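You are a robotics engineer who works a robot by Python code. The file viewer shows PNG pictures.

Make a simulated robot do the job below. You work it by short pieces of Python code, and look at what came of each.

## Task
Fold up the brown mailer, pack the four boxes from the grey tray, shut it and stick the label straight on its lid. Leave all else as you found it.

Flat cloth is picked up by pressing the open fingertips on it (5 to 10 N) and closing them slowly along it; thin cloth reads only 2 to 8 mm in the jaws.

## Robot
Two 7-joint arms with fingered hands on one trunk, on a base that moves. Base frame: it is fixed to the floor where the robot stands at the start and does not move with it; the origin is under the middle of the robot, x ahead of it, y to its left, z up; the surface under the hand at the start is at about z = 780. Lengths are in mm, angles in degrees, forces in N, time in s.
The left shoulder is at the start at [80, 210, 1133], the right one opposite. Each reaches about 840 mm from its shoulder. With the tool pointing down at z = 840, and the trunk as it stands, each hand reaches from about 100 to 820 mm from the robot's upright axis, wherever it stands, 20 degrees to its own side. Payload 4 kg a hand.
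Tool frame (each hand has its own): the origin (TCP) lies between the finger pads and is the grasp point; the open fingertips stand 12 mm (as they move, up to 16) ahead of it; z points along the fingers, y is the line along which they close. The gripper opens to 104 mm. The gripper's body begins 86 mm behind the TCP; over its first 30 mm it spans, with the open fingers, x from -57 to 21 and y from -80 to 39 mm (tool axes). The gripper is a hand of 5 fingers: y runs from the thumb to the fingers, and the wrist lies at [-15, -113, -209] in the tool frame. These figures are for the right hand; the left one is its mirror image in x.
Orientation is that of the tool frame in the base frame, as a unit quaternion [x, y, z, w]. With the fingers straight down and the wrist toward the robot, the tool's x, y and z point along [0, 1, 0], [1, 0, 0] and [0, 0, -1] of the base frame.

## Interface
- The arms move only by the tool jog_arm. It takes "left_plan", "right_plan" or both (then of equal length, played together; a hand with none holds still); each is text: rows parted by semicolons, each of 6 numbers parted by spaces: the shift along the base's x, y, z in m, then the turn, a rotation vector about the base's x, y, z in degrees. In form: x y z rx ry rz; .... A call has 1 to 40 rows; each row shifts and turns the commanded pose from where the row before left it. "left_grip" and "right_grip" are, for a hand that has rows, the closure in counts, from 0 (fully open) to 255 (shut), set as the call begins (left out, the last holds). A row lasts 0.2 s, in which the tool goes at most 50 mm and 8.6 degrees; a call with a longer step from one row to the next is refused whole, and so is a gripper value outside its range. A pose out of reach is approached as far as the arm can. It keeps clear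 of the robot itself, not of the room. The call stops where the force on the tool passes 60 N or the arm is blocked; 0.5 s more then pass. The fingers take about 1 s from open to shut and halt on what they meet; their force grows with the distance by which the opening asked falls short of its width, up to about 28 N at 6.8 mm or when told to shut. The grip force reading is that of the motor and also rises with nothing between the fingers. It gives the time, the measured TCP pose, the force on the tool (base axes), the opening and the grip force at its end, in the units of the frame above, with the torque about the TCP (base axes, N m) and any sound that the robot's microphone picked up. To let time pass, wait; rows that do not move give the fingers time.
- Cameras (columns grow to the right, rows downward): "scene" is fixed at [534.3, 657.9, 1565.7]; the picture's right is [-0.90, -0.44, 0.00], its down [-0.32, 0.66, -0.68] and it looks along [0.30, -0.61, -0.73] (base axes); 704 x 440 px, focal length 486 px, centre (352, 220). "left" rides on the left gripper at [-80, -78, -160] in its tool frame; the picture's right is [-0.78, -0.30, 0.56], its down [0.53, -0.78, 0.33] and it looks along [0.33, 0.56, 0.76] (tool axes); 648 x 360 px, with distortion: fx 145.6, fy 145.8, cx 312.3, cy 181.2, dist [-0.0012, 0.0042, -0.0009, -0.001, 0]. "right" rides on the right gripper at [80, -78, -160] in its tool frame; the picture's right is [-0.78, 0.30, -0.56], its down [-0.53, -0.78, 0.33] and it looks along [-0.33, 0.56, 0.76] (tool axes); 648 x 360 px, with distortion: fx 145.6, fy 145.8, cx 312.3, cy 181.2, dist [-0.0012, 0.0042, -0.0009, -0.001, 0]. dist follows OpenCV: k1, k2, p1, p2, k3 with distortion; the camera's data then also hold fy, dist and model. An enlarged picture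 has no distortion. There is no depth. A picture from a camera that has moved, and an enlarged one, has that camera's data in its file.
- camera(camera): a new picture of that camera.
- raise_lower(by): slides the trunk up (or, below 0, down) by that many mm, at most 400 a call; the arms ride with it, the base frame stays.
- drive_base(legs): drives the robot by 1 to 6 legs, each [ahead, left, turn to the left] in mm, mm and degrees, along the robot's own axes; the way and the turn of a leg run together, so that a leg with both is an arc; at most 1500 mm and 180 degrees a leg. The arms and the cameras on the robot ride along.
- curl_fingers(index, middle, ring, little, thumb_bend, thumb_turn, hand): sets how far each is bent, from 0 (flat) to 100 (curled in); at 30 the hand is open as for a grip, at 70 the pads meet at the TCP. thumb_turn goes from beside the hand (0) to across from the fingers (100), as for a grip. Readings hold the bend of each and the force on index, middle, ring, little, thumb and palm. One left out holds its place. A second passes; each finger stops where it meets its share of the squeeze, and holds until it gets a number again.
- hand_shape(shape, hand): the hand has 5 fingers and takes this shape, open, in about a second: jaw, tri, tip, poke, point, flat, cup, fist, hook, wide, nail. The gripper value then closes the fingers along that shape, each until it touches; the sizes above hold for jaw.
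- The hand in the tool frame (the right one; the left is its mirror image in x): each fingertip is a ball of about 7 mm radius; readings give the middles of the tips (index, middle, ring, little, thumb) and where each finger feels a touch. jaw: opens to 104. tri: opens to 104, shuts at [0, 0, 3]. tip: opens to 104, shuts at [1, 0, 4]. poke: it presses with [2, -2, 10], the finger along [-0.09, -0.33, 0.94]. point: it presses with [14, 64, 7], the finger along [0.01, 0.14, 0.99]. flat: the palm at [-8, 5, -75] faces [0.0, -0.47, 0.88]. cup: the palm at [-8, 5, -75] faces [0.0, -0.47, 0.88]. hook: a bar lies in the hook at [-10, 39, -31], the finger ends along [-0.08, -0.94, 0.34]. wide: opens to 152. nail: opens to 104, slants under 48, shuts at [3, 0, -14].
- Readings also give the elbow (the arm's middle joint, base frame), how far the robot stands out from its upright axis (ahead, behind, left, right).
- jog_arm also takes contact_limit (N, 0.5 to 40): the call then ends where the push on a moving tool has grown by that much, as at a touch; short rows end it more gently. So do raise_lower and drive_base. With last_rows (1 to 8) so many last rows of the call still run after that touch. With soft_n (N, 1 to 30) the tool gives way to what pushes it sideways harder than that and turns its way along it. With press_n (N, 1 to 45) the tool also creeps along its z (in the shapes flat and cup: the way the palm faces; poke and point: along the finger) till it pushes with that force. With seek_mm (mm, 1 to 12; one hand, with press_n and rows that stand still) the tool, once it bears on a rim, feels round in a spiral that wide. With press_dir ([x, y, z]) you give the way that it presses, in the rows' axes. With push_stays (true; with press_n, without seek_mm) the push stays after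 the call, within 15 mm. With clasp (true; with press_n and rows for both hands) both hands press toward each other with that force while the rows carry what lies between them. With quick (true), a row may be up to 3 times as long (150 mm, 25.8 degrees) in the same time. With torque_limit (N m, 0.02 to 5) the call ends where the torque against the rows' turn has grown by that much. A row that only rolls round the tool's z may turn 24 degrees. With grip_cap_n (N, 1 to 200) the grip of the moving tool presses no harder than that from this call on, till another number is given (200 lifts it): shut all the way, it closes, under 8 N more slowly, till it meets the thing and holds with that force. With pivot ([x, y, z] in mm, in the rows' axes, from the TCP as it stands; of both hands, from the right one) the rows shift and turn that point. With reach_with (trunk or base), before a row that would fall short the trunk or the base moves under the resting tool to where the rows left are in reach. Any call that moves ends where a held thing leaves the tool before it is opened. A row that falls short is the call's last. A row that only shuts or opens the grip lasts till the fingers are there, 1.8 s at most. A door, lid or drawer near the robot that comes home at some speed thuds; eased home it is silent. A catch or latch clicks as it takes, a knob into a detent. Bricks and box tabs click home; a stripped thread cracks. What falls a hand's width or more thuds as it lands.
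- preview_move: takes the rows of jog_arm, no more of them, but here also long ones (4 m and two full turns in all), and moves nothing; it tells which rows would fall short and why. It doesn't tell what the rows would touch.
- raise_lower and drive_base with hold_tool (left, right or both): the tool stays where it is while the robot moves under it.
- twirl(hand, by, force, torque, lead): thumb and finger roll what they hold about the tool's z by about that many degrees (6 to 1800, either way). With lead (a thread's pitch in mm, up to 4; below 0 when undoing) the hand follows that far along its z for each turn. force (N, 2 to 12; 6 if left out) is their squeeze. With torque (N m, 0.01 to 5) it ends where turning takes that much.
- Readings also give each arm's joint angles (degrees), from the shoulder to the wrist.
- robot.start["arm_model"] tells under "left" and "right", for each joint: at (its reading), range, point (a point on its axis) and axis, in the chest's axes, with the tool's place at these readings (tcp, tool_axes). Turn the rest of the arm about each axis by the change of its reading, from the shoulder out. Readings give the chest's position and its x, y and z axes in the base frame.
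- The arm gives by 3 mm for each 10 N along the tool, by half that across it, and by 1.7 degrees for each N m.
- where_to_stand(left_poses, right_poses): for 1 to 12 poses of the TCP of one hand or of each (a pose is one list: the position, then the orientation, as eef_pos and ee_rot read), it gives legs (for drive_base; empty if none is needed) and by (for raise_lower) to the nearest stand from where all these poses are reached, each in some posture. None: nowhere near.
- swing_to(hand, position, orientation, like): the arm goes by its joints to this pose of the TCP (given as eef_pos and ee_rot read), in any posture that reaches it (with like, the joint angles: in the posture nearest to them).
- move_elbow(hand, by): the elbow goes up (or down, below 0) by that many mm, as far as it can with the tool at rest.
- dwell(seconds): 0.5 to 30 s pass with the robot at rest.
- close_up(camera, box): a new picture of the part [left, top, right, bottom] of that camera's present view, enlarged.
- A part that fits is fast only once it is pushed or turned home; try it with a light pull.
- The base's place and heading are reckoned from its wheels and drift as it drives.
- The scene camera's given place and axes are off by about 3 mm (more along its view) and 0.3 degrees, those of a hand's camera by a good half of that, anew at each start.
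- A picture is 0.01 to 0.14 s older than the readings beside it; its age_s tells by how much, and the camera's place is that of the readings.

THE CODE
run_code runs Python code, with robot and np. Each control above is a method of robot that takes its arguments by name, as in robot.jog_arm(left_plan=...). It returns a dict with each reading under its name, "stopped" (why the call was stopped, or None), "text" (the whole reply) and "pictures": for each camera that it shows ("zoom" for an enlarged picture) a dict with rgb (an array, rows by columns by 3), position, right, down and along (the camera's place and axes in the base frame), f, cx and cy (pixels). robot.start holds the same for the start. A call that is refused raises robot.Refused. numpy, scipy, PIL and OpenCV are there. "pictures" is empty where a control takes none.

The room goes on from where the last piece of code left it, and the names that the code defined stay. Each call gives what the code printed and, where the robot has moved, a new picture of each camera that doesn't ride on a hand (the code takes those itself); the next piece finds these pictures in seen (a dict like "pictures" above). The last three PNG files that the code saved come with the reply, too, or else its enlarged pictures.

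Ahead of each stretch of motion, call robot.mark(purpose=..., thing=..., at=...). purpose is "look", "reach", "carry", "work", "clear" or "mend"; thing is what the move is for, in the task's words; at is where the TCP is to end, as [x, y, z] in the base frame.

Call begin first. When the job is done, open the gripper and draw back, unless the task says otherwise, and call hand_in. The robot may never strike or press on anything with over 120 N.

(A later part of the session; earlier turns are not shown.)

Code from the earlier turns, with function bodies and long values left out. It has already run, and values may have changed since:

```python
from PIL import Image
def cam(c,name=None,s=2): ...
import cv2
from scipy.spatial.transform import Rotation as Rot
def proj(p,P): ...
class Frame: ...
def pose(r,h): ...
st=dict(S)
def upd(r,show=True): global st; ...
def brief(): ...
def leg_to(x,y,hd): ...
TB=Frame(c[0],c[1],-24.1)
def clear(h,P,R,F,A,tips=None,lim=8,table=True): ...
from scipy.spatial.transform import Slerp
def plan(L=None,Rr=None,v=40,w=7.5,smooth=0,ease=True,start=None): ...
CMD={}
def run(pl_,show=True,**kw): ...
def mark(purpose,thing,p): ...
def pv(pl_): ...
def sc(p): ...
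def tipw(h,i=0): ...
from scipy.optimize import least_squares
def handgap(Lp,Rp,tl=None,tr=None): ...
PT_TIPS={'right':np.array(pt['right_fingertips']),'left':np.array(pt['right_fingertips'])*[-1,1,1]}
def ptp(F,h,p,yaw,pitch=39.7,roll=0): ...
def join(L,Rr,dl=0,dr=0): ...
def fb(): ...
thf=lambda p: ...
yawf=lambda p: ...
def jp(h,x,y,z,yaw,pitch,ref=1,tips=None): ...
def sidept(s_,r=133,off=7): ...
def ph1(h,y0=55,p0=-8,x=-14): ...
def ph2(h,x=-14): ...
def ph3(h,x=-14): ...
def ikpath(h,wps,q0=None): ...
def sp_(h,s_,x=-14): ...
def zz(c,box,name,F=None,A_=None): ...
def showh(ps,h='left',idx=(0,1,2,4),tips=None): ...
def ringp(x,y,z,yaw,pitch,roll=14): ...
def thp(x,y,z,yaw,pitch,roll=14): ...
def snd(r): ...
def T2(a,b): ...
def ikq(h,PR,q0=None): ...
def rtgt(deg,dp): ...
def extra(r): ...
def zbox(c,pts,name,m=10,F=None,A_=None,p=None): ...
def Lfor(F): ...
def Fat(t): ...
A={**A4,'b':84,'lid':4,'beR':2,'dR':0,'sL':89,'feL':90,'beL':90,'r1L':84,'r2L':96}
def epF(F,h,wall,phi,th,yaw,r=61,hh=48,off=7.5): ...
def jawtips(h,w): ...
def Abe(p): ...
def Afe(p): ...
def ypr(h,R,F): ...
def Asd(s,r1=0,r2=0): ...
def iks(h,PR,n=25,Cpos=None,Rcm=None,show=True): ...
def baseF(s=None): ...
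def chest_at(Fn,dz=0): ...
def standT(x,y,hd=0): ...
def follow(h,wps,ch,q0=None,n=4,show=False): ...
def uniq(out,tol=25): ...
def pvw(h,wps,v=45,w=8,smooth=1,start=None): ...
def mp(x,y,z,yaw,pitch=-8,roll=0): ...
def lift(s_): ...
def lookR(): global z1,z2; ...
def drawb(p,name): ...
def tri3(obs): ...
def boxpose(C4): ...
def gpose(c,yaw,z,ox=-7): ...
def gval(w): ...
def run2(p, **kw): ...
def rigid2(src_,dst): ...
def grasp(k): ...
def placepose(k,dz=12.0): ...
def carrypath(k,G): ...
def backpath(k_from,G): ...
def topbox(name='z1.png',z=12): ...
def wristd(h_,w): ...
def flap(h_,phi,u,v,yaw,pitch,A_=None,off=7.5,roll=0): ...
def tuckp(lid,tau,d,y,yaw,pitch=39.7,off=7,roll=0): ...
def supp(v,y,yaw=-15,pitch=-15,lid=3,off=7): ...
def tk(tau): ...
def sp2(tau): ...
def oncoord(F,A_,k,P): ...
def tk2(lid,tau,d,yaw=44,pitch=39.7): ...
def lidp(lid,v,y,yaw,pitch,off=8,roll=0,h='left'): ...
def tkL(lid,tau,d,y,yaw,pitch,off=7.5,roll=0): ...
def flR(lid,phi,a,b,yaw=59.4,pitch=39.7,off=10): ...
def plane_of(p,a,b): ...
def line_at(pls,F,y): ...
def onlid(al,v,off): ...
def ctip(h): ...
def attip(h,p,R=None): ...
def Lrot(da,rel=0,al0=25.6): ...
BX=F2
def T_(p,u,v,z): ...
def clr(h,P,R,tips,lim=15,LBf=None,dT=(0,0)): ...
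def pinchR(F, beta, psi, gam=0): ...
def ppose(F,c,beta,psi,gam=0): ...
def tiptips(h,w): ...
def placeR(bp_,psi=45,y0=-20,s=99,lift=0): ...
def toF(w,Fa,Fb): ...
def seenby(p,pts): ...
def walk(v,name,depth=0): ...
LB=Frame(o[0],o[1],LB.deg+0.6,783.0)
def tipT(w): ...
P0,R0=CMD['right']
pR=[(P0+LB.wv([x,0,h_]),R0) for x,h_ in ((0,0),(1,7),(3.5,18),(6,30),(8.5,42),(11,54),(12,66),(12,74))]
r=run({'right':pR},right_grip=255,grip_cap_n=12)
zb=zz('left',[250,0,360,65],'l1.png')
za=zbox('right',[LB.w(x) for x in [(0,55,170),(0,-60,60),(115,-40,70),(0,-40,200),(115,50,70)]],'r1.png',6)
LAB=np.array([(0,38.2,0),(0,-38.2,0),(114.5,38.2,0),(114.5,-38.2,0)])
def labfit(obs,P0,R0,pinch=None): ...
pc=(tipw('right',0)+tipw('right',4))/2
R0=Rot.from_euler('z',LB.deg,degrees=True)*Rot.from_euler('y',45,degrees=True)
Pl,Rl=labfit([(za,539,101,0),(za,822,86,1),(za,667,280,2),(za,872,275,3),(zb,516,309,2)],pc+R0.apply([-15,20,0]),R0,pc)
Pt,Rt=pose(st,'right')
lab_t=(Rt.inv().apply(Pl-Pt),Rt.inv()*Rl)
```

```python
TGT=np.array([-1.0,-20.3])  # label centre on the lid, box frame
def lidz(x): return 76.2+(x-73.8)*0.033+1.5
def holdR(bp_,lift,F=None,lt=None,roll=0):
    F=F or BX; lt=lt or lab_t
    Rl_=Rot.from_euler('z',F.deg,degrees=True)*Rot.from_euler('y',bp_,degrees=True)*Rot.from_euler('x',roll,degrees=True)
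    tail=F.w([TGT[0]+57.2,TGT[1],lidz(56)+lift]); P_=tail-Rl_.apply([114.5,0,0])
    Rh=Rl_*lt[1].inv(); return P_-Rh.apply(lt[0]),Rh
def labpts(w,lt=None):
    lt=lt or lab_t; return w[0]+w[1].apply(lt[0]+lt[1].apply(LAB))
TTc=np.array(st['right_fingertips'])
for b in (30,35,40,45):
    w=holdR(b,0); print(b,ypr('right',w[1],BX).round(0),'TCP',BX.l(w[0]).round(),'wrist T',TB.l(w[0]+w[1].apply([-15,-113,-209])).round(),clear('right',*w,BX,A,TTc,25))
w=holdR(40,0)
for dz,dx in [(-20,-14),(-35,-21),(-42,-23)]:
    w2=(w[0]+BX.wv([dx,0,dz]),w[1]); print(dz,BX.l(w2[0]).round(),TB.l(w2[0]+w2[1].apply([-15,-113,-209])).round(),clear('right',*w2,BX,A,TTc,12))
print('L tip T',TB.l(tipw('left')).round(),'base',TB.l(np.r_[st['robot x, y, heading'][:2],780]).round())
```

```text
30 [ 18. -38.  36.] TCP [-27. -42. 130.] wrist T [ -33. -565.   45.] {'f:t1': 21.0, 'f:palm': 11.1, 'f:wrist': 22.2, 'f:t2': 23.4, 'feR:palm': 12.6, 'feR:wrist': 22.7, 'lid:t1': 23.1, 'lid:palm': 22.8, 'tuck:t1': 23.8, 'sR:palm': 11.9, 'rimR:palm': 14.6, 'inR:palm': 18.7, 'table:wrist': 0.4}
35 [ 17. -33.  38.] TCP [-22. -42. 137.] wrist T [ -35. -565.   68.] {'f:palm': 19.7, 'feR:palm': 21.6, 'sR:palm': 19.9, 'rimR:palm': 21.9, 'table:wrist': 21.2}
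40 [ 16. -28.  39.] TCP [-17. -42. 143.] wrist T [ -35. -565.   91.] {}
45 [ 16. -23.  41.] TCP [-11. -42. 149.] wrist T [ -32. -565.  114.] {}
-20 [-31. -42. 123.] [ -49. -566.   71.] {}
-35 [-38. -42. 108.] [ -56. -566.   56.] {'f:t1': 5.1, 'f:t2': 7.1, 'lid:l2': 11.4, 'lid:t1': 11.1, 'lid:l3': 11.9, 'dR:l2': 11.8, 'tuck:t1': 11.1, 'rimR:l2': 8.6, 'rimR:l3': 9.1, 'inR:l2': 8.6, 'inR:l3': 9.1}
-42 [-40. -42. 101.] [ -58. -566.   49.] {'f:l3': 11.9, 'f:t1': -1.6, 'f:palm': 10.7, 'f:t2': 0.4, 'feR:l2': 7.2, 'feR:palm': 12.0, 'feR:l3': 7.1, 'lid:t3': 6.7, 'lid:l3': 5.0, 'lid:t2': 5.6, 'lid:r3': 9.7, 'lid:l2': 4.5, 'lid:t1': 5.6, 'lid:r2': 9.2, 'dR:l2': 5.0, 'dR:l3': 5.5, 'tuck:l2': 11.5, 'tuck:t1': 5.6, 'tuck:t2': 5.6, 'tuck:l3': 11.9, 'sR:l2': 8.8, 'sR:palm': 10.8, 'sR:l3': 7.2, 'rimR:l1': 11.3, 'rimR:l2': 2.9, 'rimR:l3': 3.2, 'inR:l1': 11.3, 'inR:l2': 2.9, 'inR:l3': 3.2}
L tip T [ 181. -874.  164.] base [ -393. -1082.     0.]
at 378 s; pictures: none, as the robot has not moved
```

```python
F_back=standT(-397,-480,-4.5); F_now=baseF()
hov=holdR(40,62); trav=toF(hov,F_back,F_now)
P0,R0=CMD['right']; sl=Slerp([0,1],Rot.concatenate([R0,trav[1]]))
w1=(P0+TB.wv([-22,4,58]),sl(0.08)); w2=((P0+trav[0])/2+[0,0,45],sl(0.55))
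pR=plan(Rr=[w1,w2,trav],v=36,w=6,smooth=1,start={'right':CMD['right']})['right']
for w in pR:
    c=TB.l(labpts(w)); print(TB.l(w[0]).round(),'label low',c[c[:,2].argmin()].round(),clr('right',*w,TTc,40),handgap(CMD['left'],w))
print(pv({'right':pR}))
ch=chest_at(F_back); m,qs=follow('right',pR,chest_at(F_now)); print(m,qs[-1].round())
w=holdR(40,0); m,qs=follow('right',[hov,w,(w[0]+BX.wv([-21,0,-35]),w[1])],ch,qs[-1],show=True)
m,qs=follow('left',[ptp(BX,'left',x,-45,48) for x in ([45,10,120],[48,-20,84],[48,-50,84],[-50,-50,82],[-50,10,82])],ch,show=True)
```

```text
[  327. -1345.   174.] label low [  393. -1315.    84.] {} (469, np.str_('i1'), np.str_('cam'))
[  321. -1344.   190.] label low [  387. -1313.   101.] {} (470, np.str_('i1'), np.str_('cam'))
[  308. -1337.   219.] label low [  374. -1304.   131.] {} (465, np.str_('i2'), np.str_('t3'))
[  292. -1308.   231.] label low [  359. -1271.   145.] {} (434, np.str_('i2'), np.str_('t3'))
[  277. -1276.   233.] label low [  345. -1235.   149.] {} (399, np.str_('i2'), np.str_('t3'))
[  264. -1243.   234.] label low [  332. -1199.   152.] {} (364, np.str_('i1'), np.str_('t3'))
[  249. -1211.   232.] label low [  318. -1164.   153.] {} (330, np.str_('i1'), np.str_('t3'))
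[  233. -1179.   230.] label low [  303. -1129.   152.] {} (296, np.str_('i1'), np.str_('t3'))
[  217. -1148.   226.] label low [  287. -1095.   151.] {} (262, np.str_('i1'), np.str_('t3'))
[  200. -1118.   220.] label low [  271. -1062.   148.] {} (230, np.str_('i2'), np.str_('t3'))
[  183. -1087.   214.] label low [  254. -1029.   145.] {} (198, np.str_('i2'), np.str_('t3'))
[  166. -1057.   209.] label low [ 237. -996.  141.] {} (168, np.str_('i2'), np.str_('t3'))
[  158. -1041.   206.] label low [ 229. -979.  140.] {} (153, np.str_('i2'), np.str_('t3'))
every row is in reach
50 [-10.  11. -21.  94.   1.   4.  39.]
    [-10.  11. -21.  94.   1.   4.  39.] 0 0 elbow [-288. -699.   60.]
    [ -7.   9. -24.  85.   1.  15.  39.] 0 0 elbow [-301. -702.   59.]
    [ -7.   4. -24.  82.  -0.  22.  38.] 0 0 elbow [-323. -704.   58.]
    [ 48.  79. -78.  83.  80. -71.  -5.] 0 0 elbow [-97. -61. 297.]
    [ 43.  73. -78.  82.  73. -70.  -3.] 0 0 elbow [-86. -82. 267.]
    [ 39.  72. -77.  81.  70. -70.   1.] 0 0 elbow [ -72. -100.  263.]
    [ 49.  71. -85. 105.  65. -72.  15.] 0 0 elbow [-111.  -62.  259.]
    [ 61.  71. -85. 106.  70. -71.   5.] 0 0 elbow [-156.  -30.  260.]
at 378 s; pictures: scene
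```

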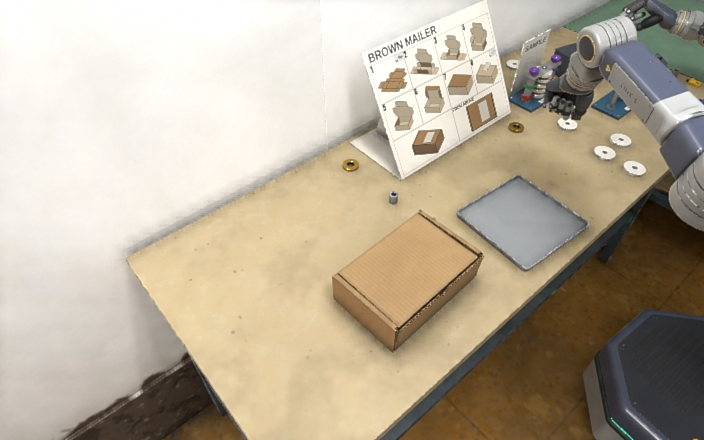

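```python
mark('carry','label',holdR(40,0)[0])
r=run({'right':pR}); extra(r)
c=labpts(pose(st,'right'))
za=zbox('right',list(c),'r1.png',14)
zb=zbox('left',list(c),'l1.png',10)
zs=zbox('scene',list(c),'s1.png',14)
print(TB.l(np.array(st['right_elbow'])).round())
```

```text
right err [ 0.7 -1.7  0.3] [0.3 0.3 0. ]
t 381.3 stopped: None
  left [486.9, -273.4, 955.1] F [-0.6, 0.6, 0.2] T [-0.01, 0.03, 0.01] w 0.1 ff [0.0, 0.0, 0.1, 0.0, 0.0, 0.0] q [63.8, 89.2, -79.5, 82.4, 99.5, -76.4, -26.6]
  right [401.4, -482.5, 986.0] F [-0.6, -0.2, -0.4] T [0.02, -0.02, 0.01] w 1.4 ff [3.5, 0.0, 0.0, 0.0, 3.2, 0.0] q [32.5, 37.2, -89.7, 94.8, 98.9, 30.8, -30.9]
  !! right_touch: [[0.3, -1.6, 3.0], -, -, -, [0.9, -0.8, 2.8]]
[ -195. -1426.   117.]
at 381 s; pictures: scene, r1.png, l1.png, s1.png
```

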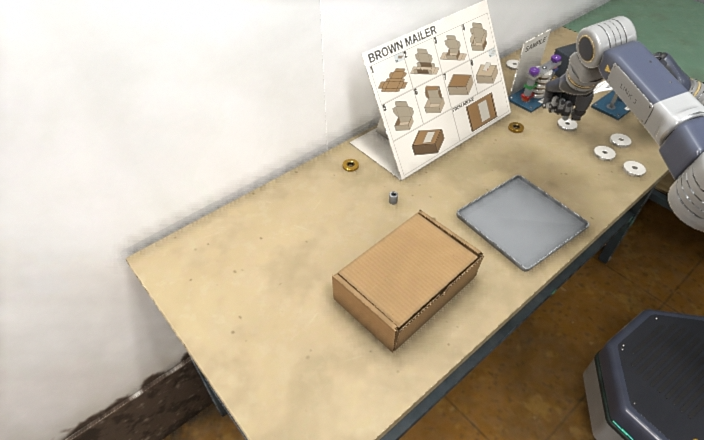

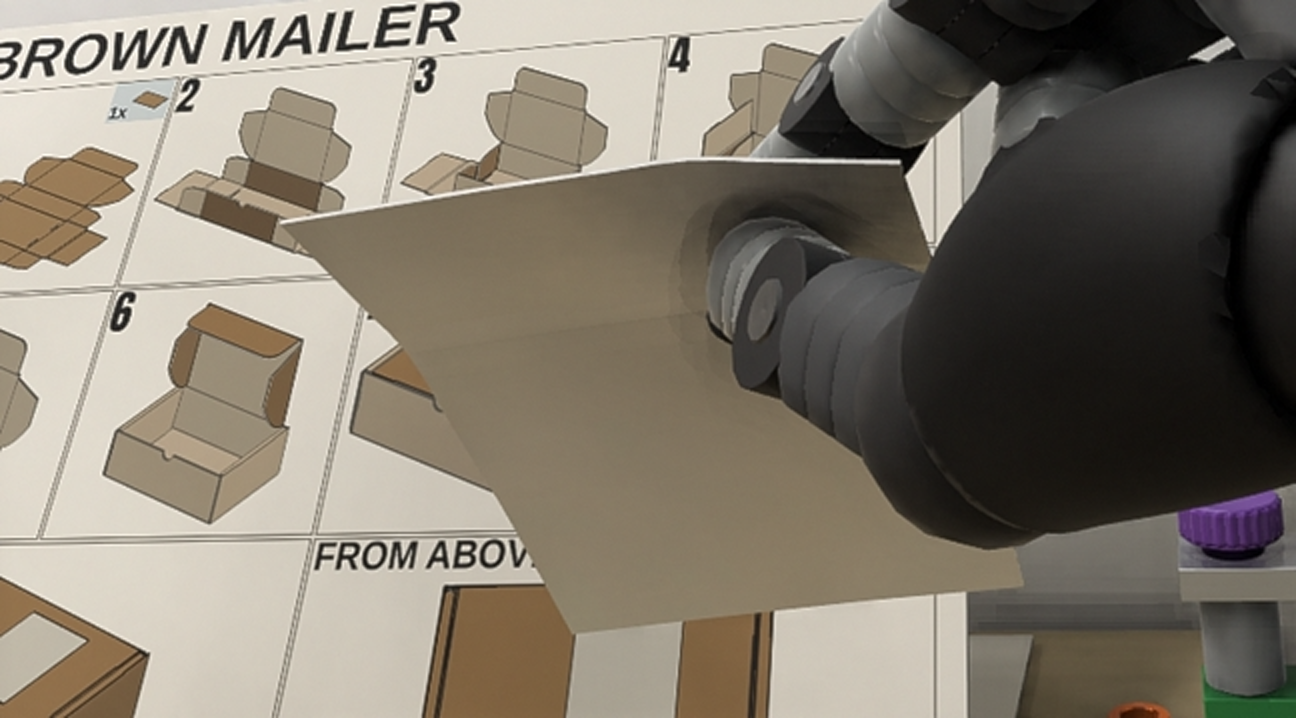

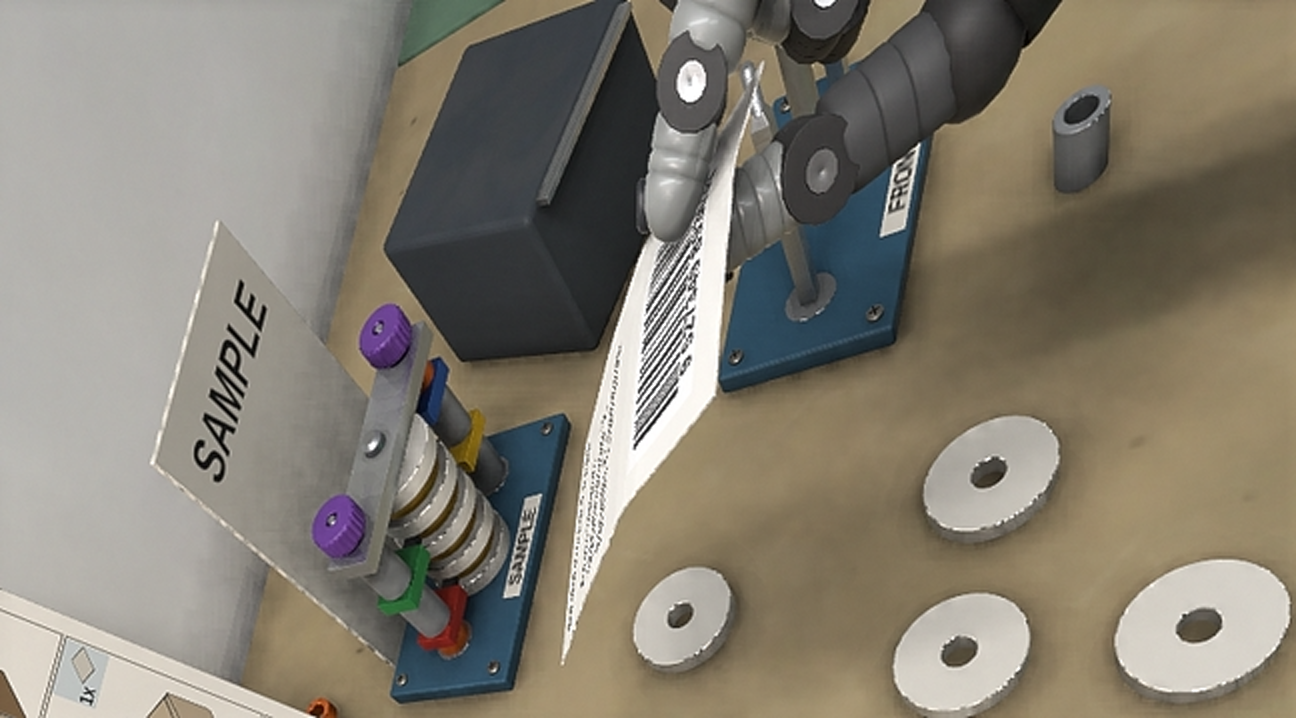

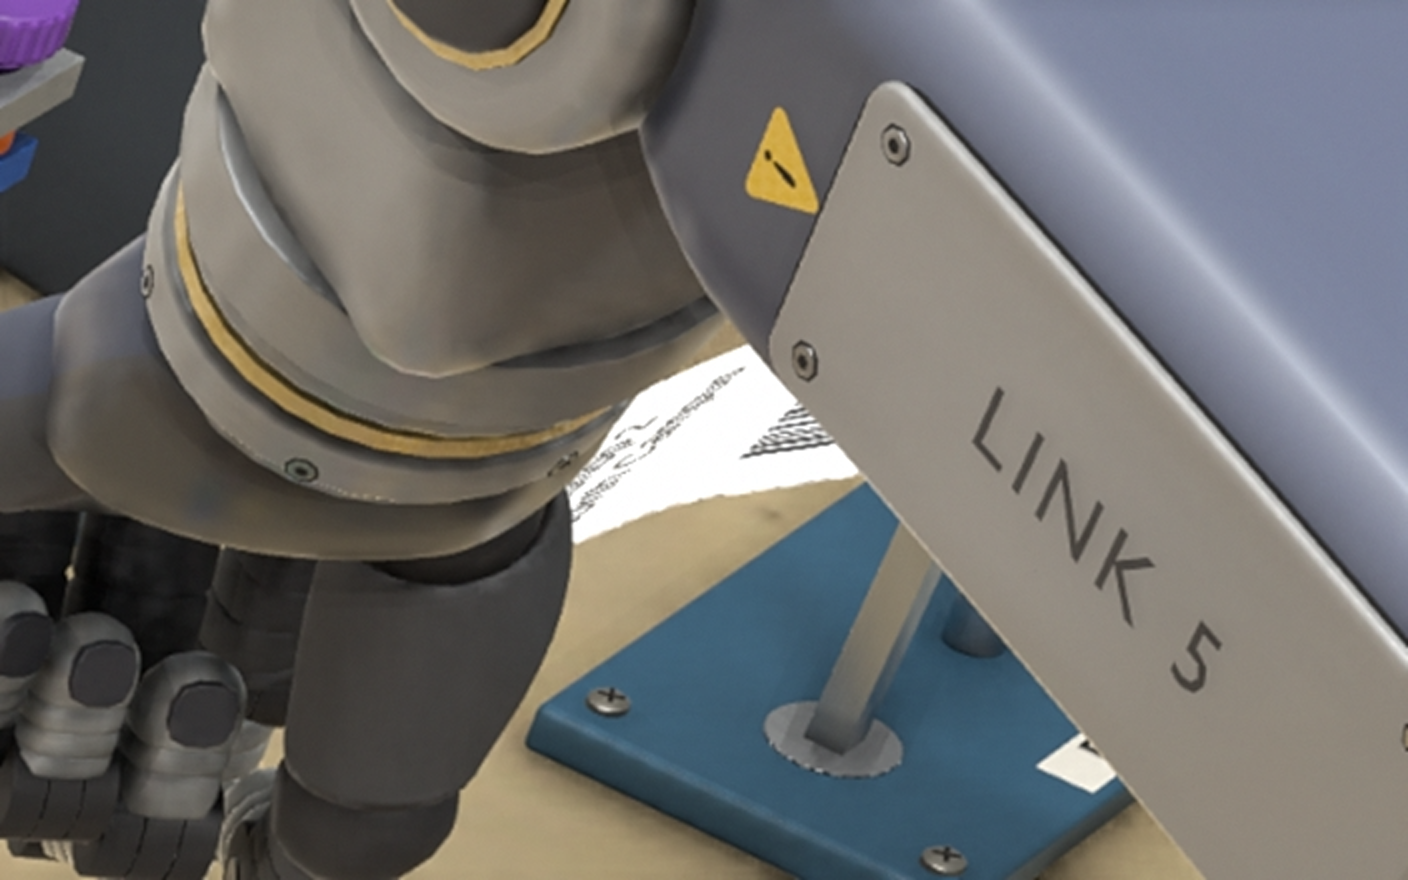

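```python
for nm,t_ in [('BL',[(za,573,633),(zb,562,664)]),('FL',[(za,281,222),(zb,716,397)]),('FR',[(za,901,161),(zb,764,63)])]:
    P,e=tri3(t_); print(nm,TB.l(P).round(1),e); 
    if nm=='BL': low=TB.l(P)[2]
leg=leg_to(F_back.o[0],F_back.o[1],F_back.deg); print(leg)
if low>115:
    mark('carry','label',holdR(40,0)[0])
    r=upd(robot.drive_base(legs=[leg]),False); extra(r); brief()
    for h in('left','right'): CMD[h]=pose(st,h)
    print(st['robot x, y, heading'],F_back.o,F_back.deg)
    pr=cam('right'); pl_=cam('left')
    Image.fromarray(cv2.resize(pl_['rgb'],None,fx=2,fy=2,interpolation=cv2.INTER_CUBIC)).save('left.png')
    Image.fromarray(cv2.resize(pr['rgb'],None,fx=2,fy=2,interpolation=cv2.INTER_CUBIC)).save('right.png')
    zs=zz('scene',[320,175,520,355],'s1.png')
```

```text
BL [ 223.5 -982.8  133.2] [0.5, 0.5]
FL [ 141.3 -983.   210.5] [0.4, 0.4]
FR [  144.3 -1057.8   213.1] [0.7, 0.7]
[-56.7, 599.6, 1.1]
t 384.9 stopped: None
  left [718.4, 284.9, 955.5] F [-1.1, -0.4, -0.5] T [0.03, -0.02, -0.02] w 0.1 ff [0.0, 0.0, 0.1, 0.0, 0.0, 0.1] q [63.7, 89.2, -79.5, 82.5, 99.5, -76.4, -26.5]
  right [636.6, 74.7, 985.8] F [-0.1, -0.3, -0.2] T [0.0, -0.02, 0.02] w 2.2 ff [3.7, 0.0, 0.1, 0.0, 3.2, 0.0] q [32.7, 37.3, -89.8, 94.9, 98.8, 30.7, -30.8]
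  !! right_touch: [[0.5, -2.2, 2.5], -, -, -, [1.9, -2.2, 3.2]]
[119.5, 252.1, -28.0] [123.41453595 258.12918826   0.        ] -28.6
at 385 s; pictures: scene, left.png, right.png, s1.png
```

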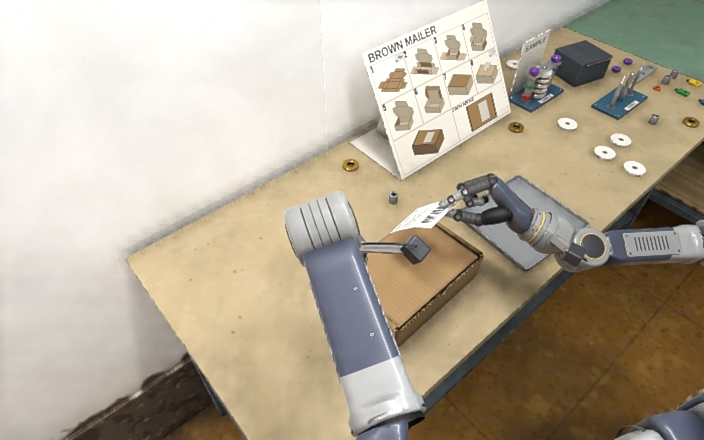

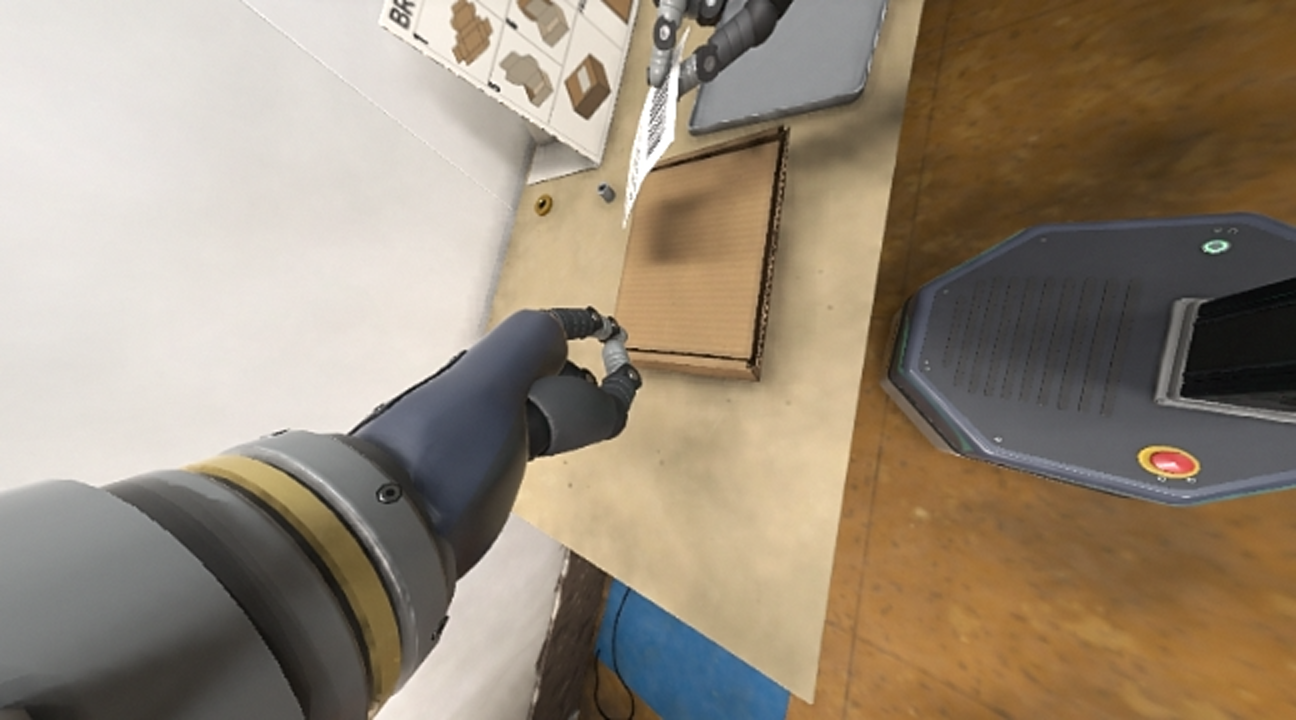

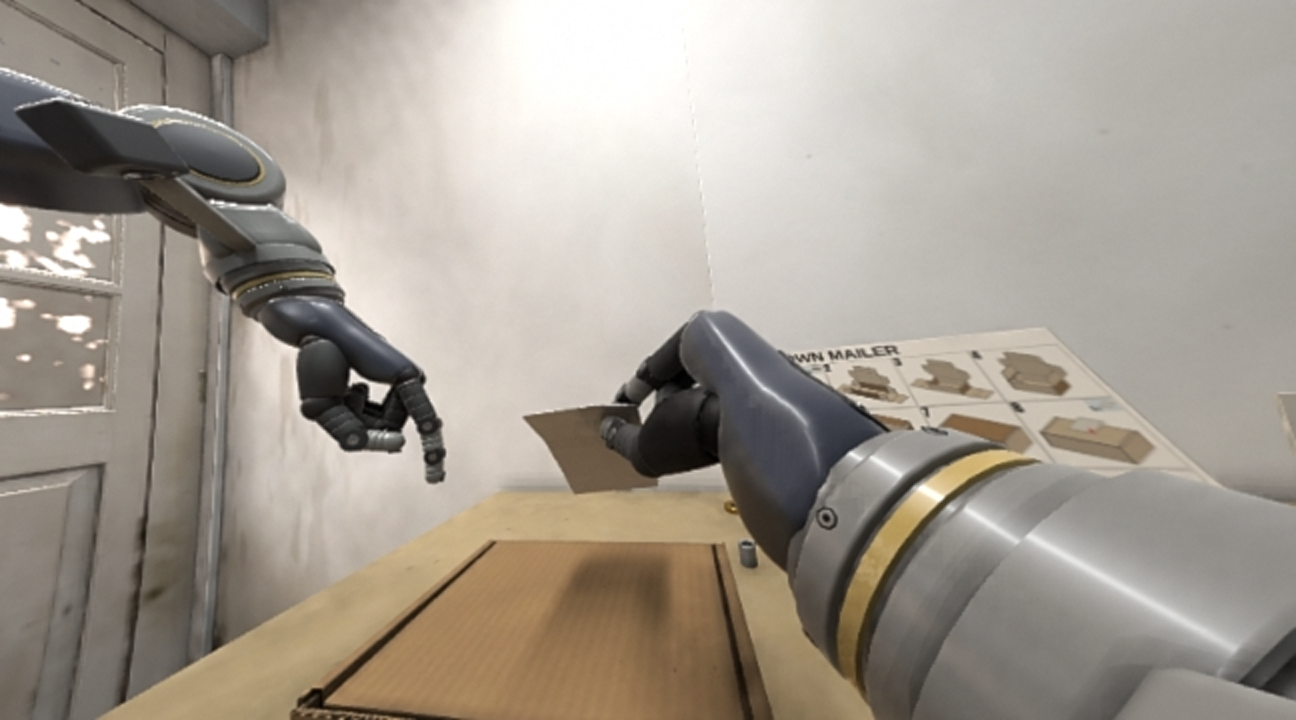

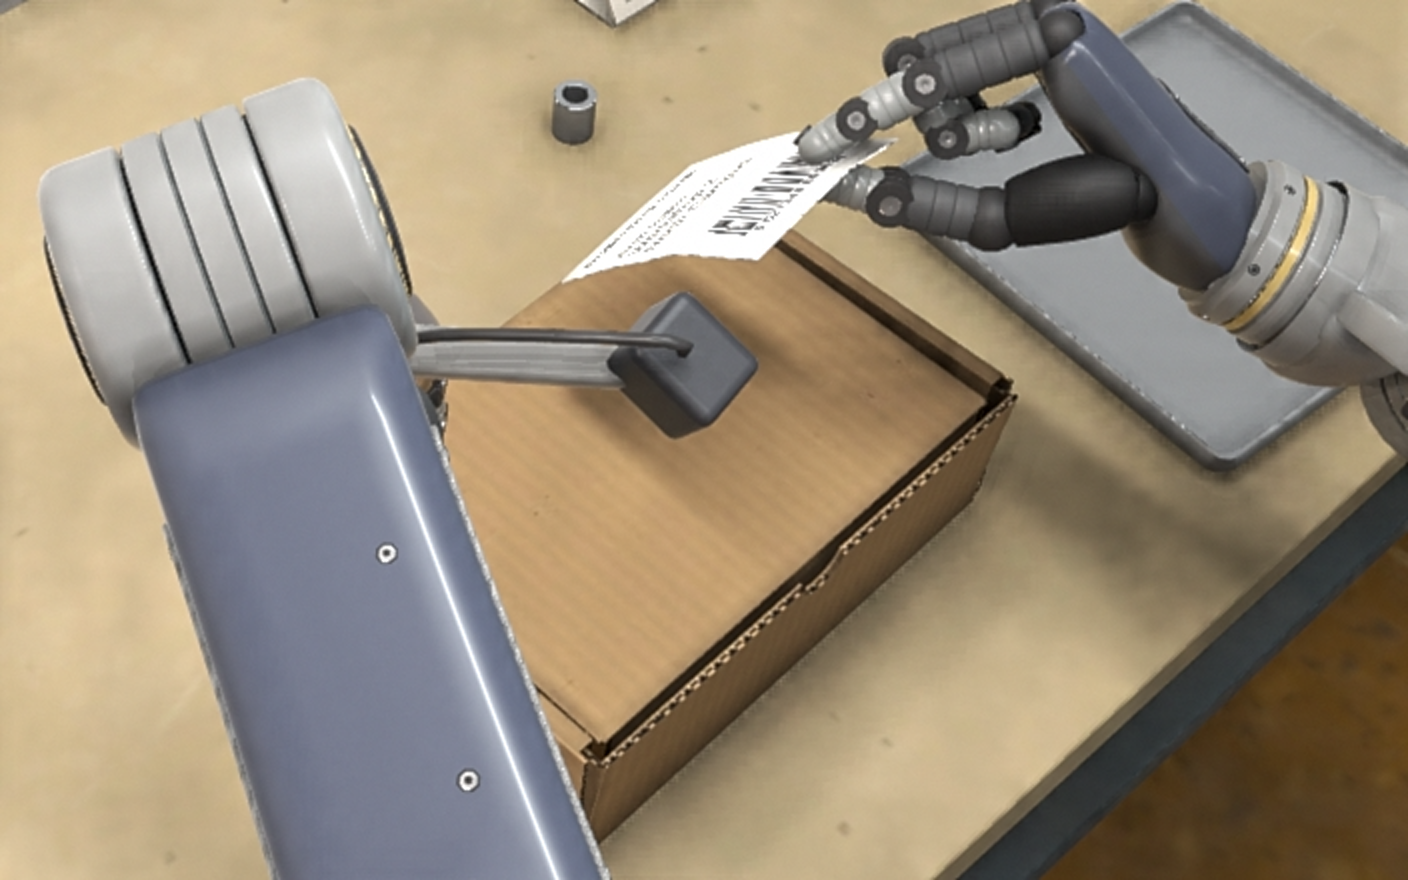

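```python
zr_=zz('right',[135,190,395,360],'r1.png')
zl_=zz('left',[290,10,410,200],'l1.png')
zs=zz('scene',[375,190,495,340],'s1.png')
```

```text
at 385 s; pictures: r1.png, l1.png, s1.png
```

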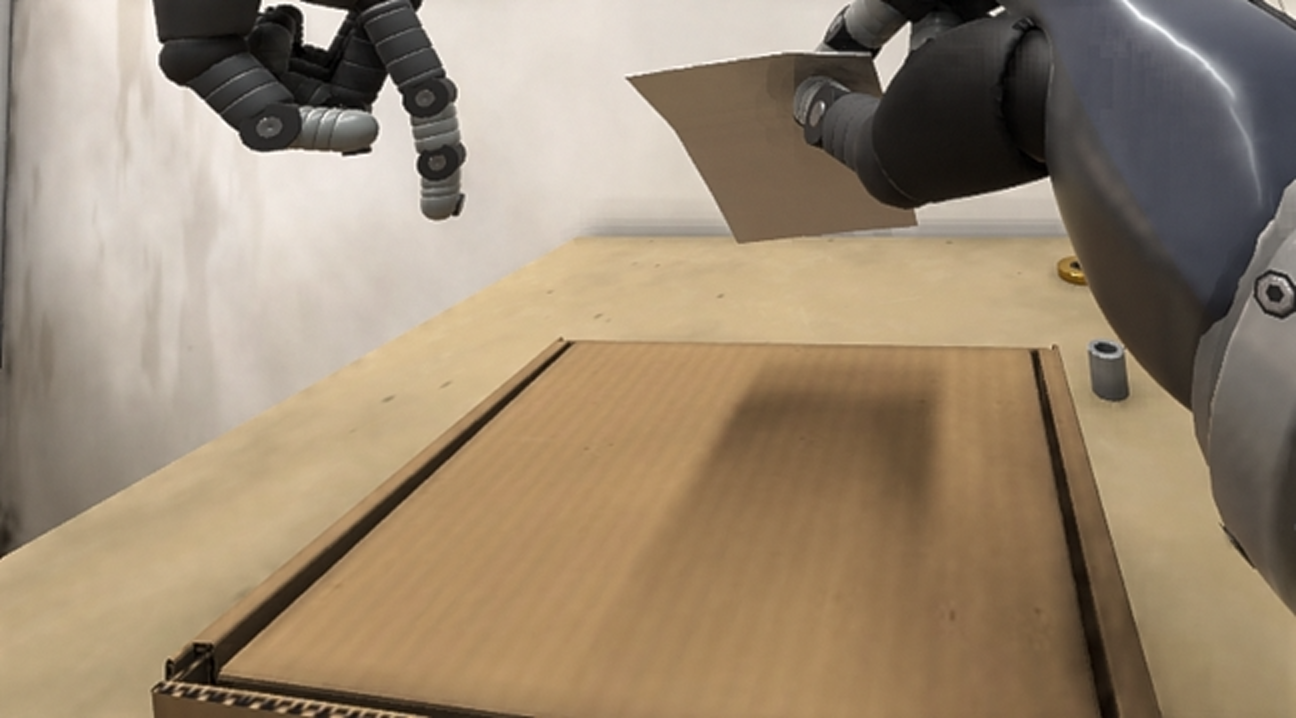

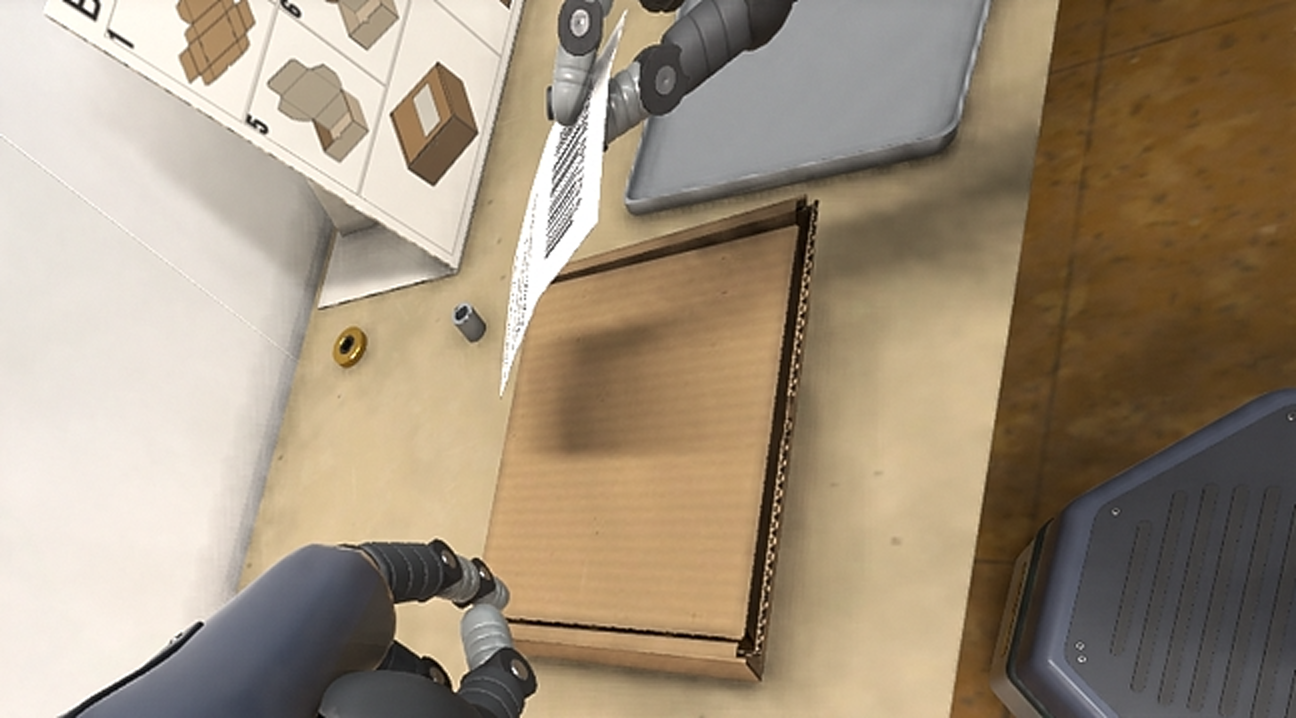

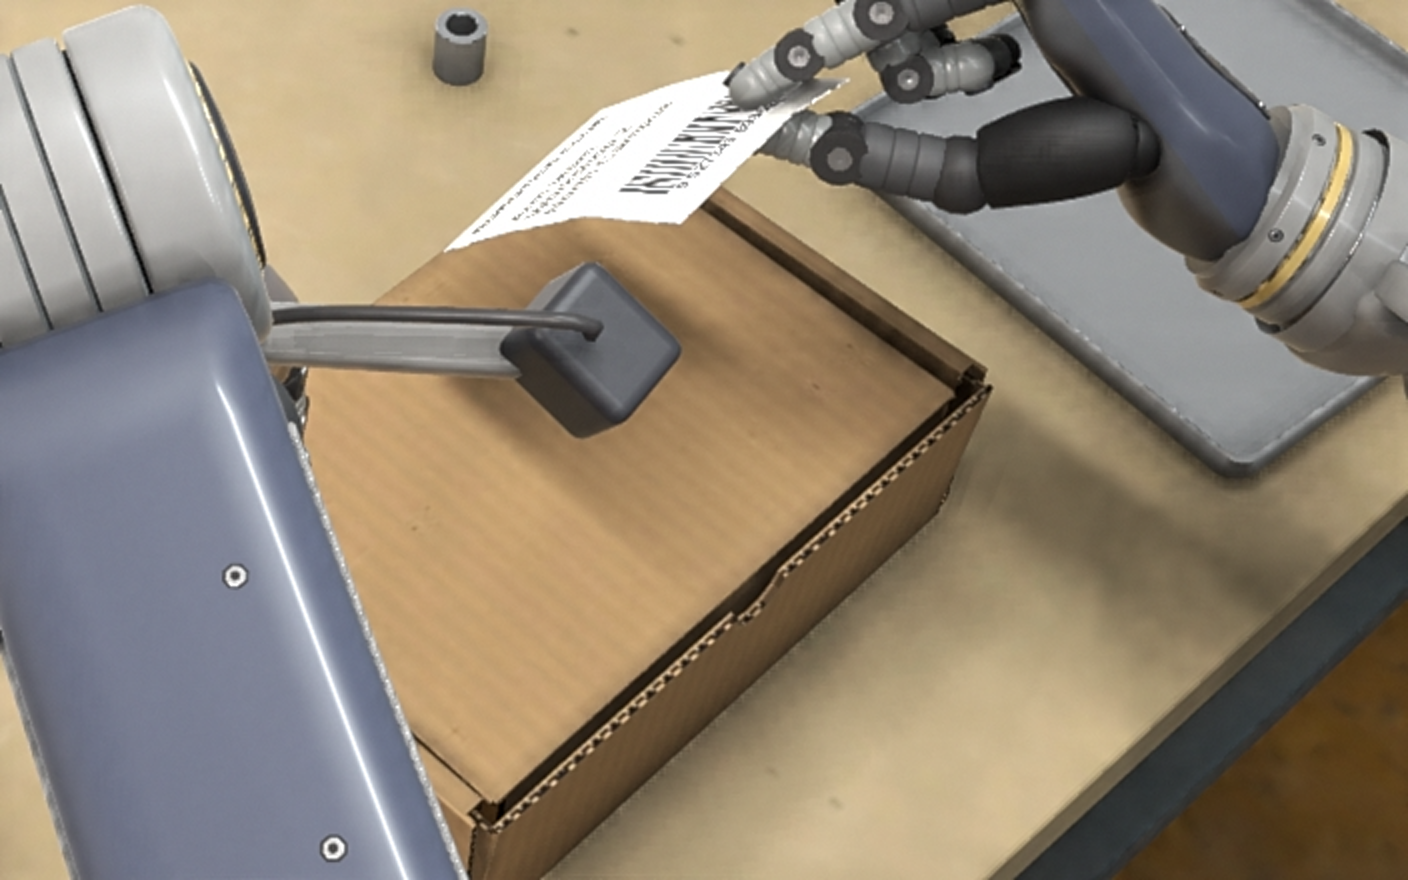

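```python
def adj(p,x,about=None):
    q=dict(p); R=Rot.from_rotvec(np.radians(x[3:6])); c=p['position'] if about is None else about
    q['position']=c+R.apply(p['position']-c)+x[:3]
    for k in('right','down','along'): q[k]=R.apply(p[k])
    return q
MODEL={'lBL':(73.8,108,77.7),'lBR':(73.8,-108,77.7),'lFL':(-77,108,72.6),'lFR':(-77,-108,72.6),'wL':(-83.7,115.5,76),'wR':(-83.7,-115.5,76)}
def bundle(cams,obs,lab0,F0,verbose=True):
    names=list(lab0); cn=list(cams)
    def unpack(x):
        c=F0.w([x[0],x[1],0]); F=Frame(c[0],c[1],F0.deg+x[2],F0.o[2]+x[3]); n=4
        cc={}
        for k in cn: cc[k]=adj(cams[k],x[n:n+6],F0.o if k=='s' else None); n+=6
        L={k:x[n+3*i:n+3*i+3] for i,k in enumerate(names)}
        return F,cc,L
    def res(x):
        F,cc,L=unpack(x); out=[]
        for c,k,u,v in obs:
            W=F.w(MODEL[k] if k in MODEL else L[k]); p=cc[c]; out+=list((proj(p,W)-[u/2,v/2])*((W-p['position'])@p['along'])/p['f']/0.5)
        n=4
        for k in cn:
            sg=np.array([15,15,3,0.3,0.3,2]) if k=='s' else np.array([1,1,1,0.3,0.3,0.3])*(1 if k=='r' else 1.5)
            out+=list(x[n:n+6]/sg); n+=6
        return np.array(out)
    x0=np.r_[np.zeros(4+6*len(cn)),np.concatenate([lab0[k] for k in names])]
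    s=least_squares(res,x0); F,cc,L=unpack(s.x)
    if verbose:
        print('box',s.x[:4].round(1),'rms',round(float(np.sqrt((s.fun[:2*len(obs)]**2).mean())*0.5),2),'max',round(float(abs(s.fun[:2*len(obs)]).max()*0.5),1))
        for i,k in enumerate(cn): print(k,s.x[4+6*i:10+6*i].round(1))
        for k in names: print(k,L[k].round(1))
    return F,cc,L
obs=[('r','lBL',571,342),('r','lBR',1031,350),('r','lFL',220,674),('r','wL',157,688),('r','FL',626,76),('r','FR',872,54),('r','BL',738,243),('r','BR',917,224),
('l','lFR',798,226),('l','lFL',741,638),('l','wR',816,203),('l','wL',755,654),('l','FL',598,221),('l','FR',627,12),('l','BL',501,397),
('s','lFR',955,391),('s','lFL',494,803),('s','wR',988,387),('s','wL',487,829),('s','BL',444,251),('s','BR',601,109),('s','FL',681,223),('s','FR',850,78)]
l0=dict(zip(['FL','FR','BL','BR'],BX.l(labpts(pose(st,'right')))))
F2,cc,Lc=bundle({'r':zr_,'l':zl_,'s':sc(zs)},obs,l0,BX)
print('w',np.linalg.norm(Lc['FL']-Lc['FR']).round(1),np.linalg.norm(Lc['BL']-Lc['BR']).round(1),'len',np.linalg.norm(Lc['FL']-Lc['BL']).round(1),np.linalg.norm(Lc['FR']-Lc['BR']).round(1))
print('pinch',F2.l((tipw('right',0)+tipw('right',4))/2).round(1),'L tip',F2.l(tipw('left')).round(1))
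```

```text
box [ 3.1  0.2  0.2 -0.9] rms 0.51 max 1.9
r [-0.4 -0.   0.3 -0.3 -0.2 -0.2]
l [ 0.9  0.1 -0.2 -0.3 -0.2  0.6]
s [ 2.3 -1.3 -2.  -0.2 -0.1  0.4]
FL [-41.4   9.3 213.4]
FR [-38.9 -65.6 215.1]
BL [ 40.4   8.4 135.3]
BR [ 44.6 -66.7 140.4]
w 75.0 75.4 len 113.1 112.1
pinch [-27.1 -47.8 204.4] L tip [ -0.2 117.5 164.4]
at 385 s; pictures: none, as the robot has not moved
```

```python
BX=F2
def labframe(Lc,F):
    W={k:F.w(v) for k,v in Lc.items()}
    tail=(W['BL']+W['BR'])/2; fr=(W['FL']+W['FR'])/2
    y=W['BL']-W['BR']; y/=np.linalg.norm(y); x=tail-fr; x/=np.linalg.norm(x)
    print('skew',np.degrees(np.arcsin(x@y)).round(1))
    x=x-(x@y)*y*0.7; x/=np.linalg.norm(x); y=y-(x@y)*x; y/=np.linalg.norm(y)
    R=Rot.from_matrix(np.c_[x,y,np.cross(x,y)]); return tail-R.apply([114.5,0,0]),R
Pl,Rl=labframe(Lc,BX); print((Rot.from_euler('z',-BX.deg,degrees=True)*Rl).as_euler('ZYX',degrees=True).round(1))
Pt,Rt=CMD['right']; lab_t=(Rt.inv().apply(Pl-Pt),Rt.inv()*Rl)
TTc=np.array(st['right_fingertips'])
w=holdR(43,0); print(ypr('right',w[1],BX).round(1),BX.l(w[0]).round(1),BX.l(labpts(w)).round(1))
pc0=BX.l(w[0]+w[1].apply([1,-2,3])); print('pinch',pc0.round(1))
for h_,dist in [(48,81),(36,86.5),(30,88.7),(26,90)]:
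    w2=(w[0]+BX.wv([56.2-dist-pc0[0],0,77+h_-pc0[2]]),w[1]); print(h_,BX.l(w2[0]).round(),TB.l(w2[0]+w2[1].apply([-15,-113,-209])).round(),clear('right',*w2,BX,A,TTc,10),handgap(ptp(BX,'left',[46,-20,84],-50,48),w2,PT_TIPS['left'],TTc))
hov=holdR(43,11)
pR=plan(Rr=[hov],v=16,w=2.5,start={'right':CMD['right']})['right']
pL=plan(L=[ptp(BX,'left',[42,62,128],-50,48)],v=24,start={'left':CMD['left']})['left']
p=join(pL,pR); print(pv(p),min((handgap(a,b) for a,b in zip(p['left'],p['right'])),key=lambda x:x[0]))
```

```text
skew -0.2
[-0.5 42.8 -5.3]
[ 10.8 -28.8  44.1] [-14.5 -43.1 144.2] [[-27.5  17.9 155.2]
 [-27.5 -58.5 155.2]
 [ 56.2  17.9  77.1]
 [ 56.2 -58.5  77.1]]
pinch [-13.9 -39.8 142.8]
48 [-25. -43. 126.] [ -48. -552.   67.] {} (48, np.str_('t3'), np.str_('i3'))
36 [-31. -43. 114.] [ -53. -552.   55.] {} (51, np.str_('t3'), np.str_('i3'))
30 [-33. -43. 108.] [ -56. -552.   49.] {'f:t1': 4.9, 'f:palm': 8.5, 'f:t2': 6.9, 'lid:l2': 7.6, 'lid:t1': 9.8, 'lid:l3': 8.1, 'dR:l2': 8.4, 'dR:l3': 8.9, 'tuck:t1': 9.8, 'sR:palm': 9.1, 'rimR:l2': 6.4, 'rimR:l3': 6.5, 'inR:l2': 6.4, 'inR:l3': 6.5} (53, np.str_('t3'), np.str_('i3'))
26 [-34. -43. 104.] [ -57. -552.   45.] {'f:t1': 0.7, 'f:palm': 6.9, 'f:t2': 2.7, 'feR:l2': 7.8, 'feR:palm': 8.2, 'feR:l3': 7.0, 'lid:l3': 4.1, 'lid:t2': 8.0, 'lid:r3': 9.7, 'lid:l2': 3.6, 'lid:t1': 6.3, 'lid:r2': 9.2, 'dR:l2': 4.7, 'dR:l3': 5.2, 'tuck:t1': 6.3, 'tuck:t2': 8.0, 'sR:l2': 9.8, 'sR:palm': 7.3, 'sR:l3': 6.8, 'rimR:l2': 3.6, 'rimR:palm': 9.4, 'rimR:l3': 3.1, 'inR:l2': 3.6, 'inR:l3': 3.1} (54, np.str_('t3'), np.str_('i3'))
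every row is in reach (101, np.str_('i2'), np.str_('i3'))
at 385 s; pictures: scene
```

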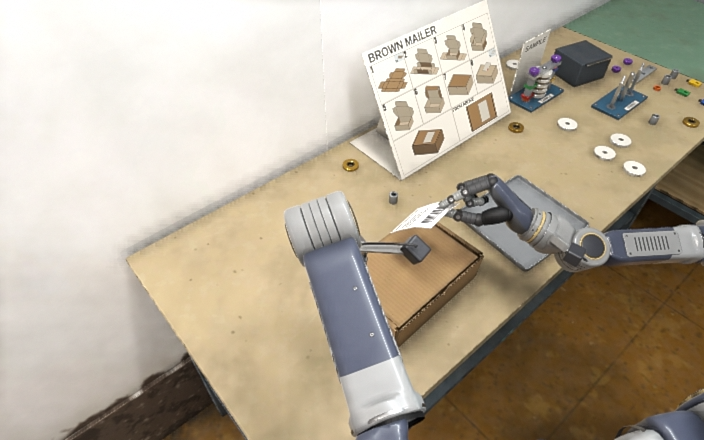

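```python
mark('carry','label',holdR(43,0)[0])
r=run({'right':pR}); extra(r)
c=list(labpts(pose(st,'right')))
zr_=zbox('right',c+[BX.w(x) for x in [(75,115,77),(75,-115,77),(-85,118,76)]],'r1.png',6)
zl_=zbox('left',c+[BX.w(x) for x in [(-85,118,76),(-85,-118,76),(75,-115,77)]],'l1.png',4)
zs=zz('scene',[380,205,495,335],'s1.png')
```

```text
right err [1.7 1.1 0. ] [0.  0.2 0.2]
t 386.4 stopped: None
  left [719.1, 285.7, 955.4] F [-0.3, 0.4, 0.0] T [-0.04, -0.01, 0.01] w 0.1 ff [0.0, 0.0, 0.0, 0.1, 0.0, 0.0] q [63.8, 89.2, -79.5, 82.6, 99.4, -76.3, -26.5]
  right [653.1, 78.7, 934.8] F [0.2, 0.6, 0.2] T [-0.02, -0.01, -0.02] w 2.2 ff [3.7, 0.1, 0.0, 0.1, 3.3, 0.1] q [25.9, 34.8, -90.4, 83.3, 87.2, 40.7, -16.1]
  !! right_touch: [[0.2, -2.1, 3.4], -, -, -, [1.9, -2.2, 3.0]]
at 386 s; pictures: scene, r1.png, l1.png, s1.png
```

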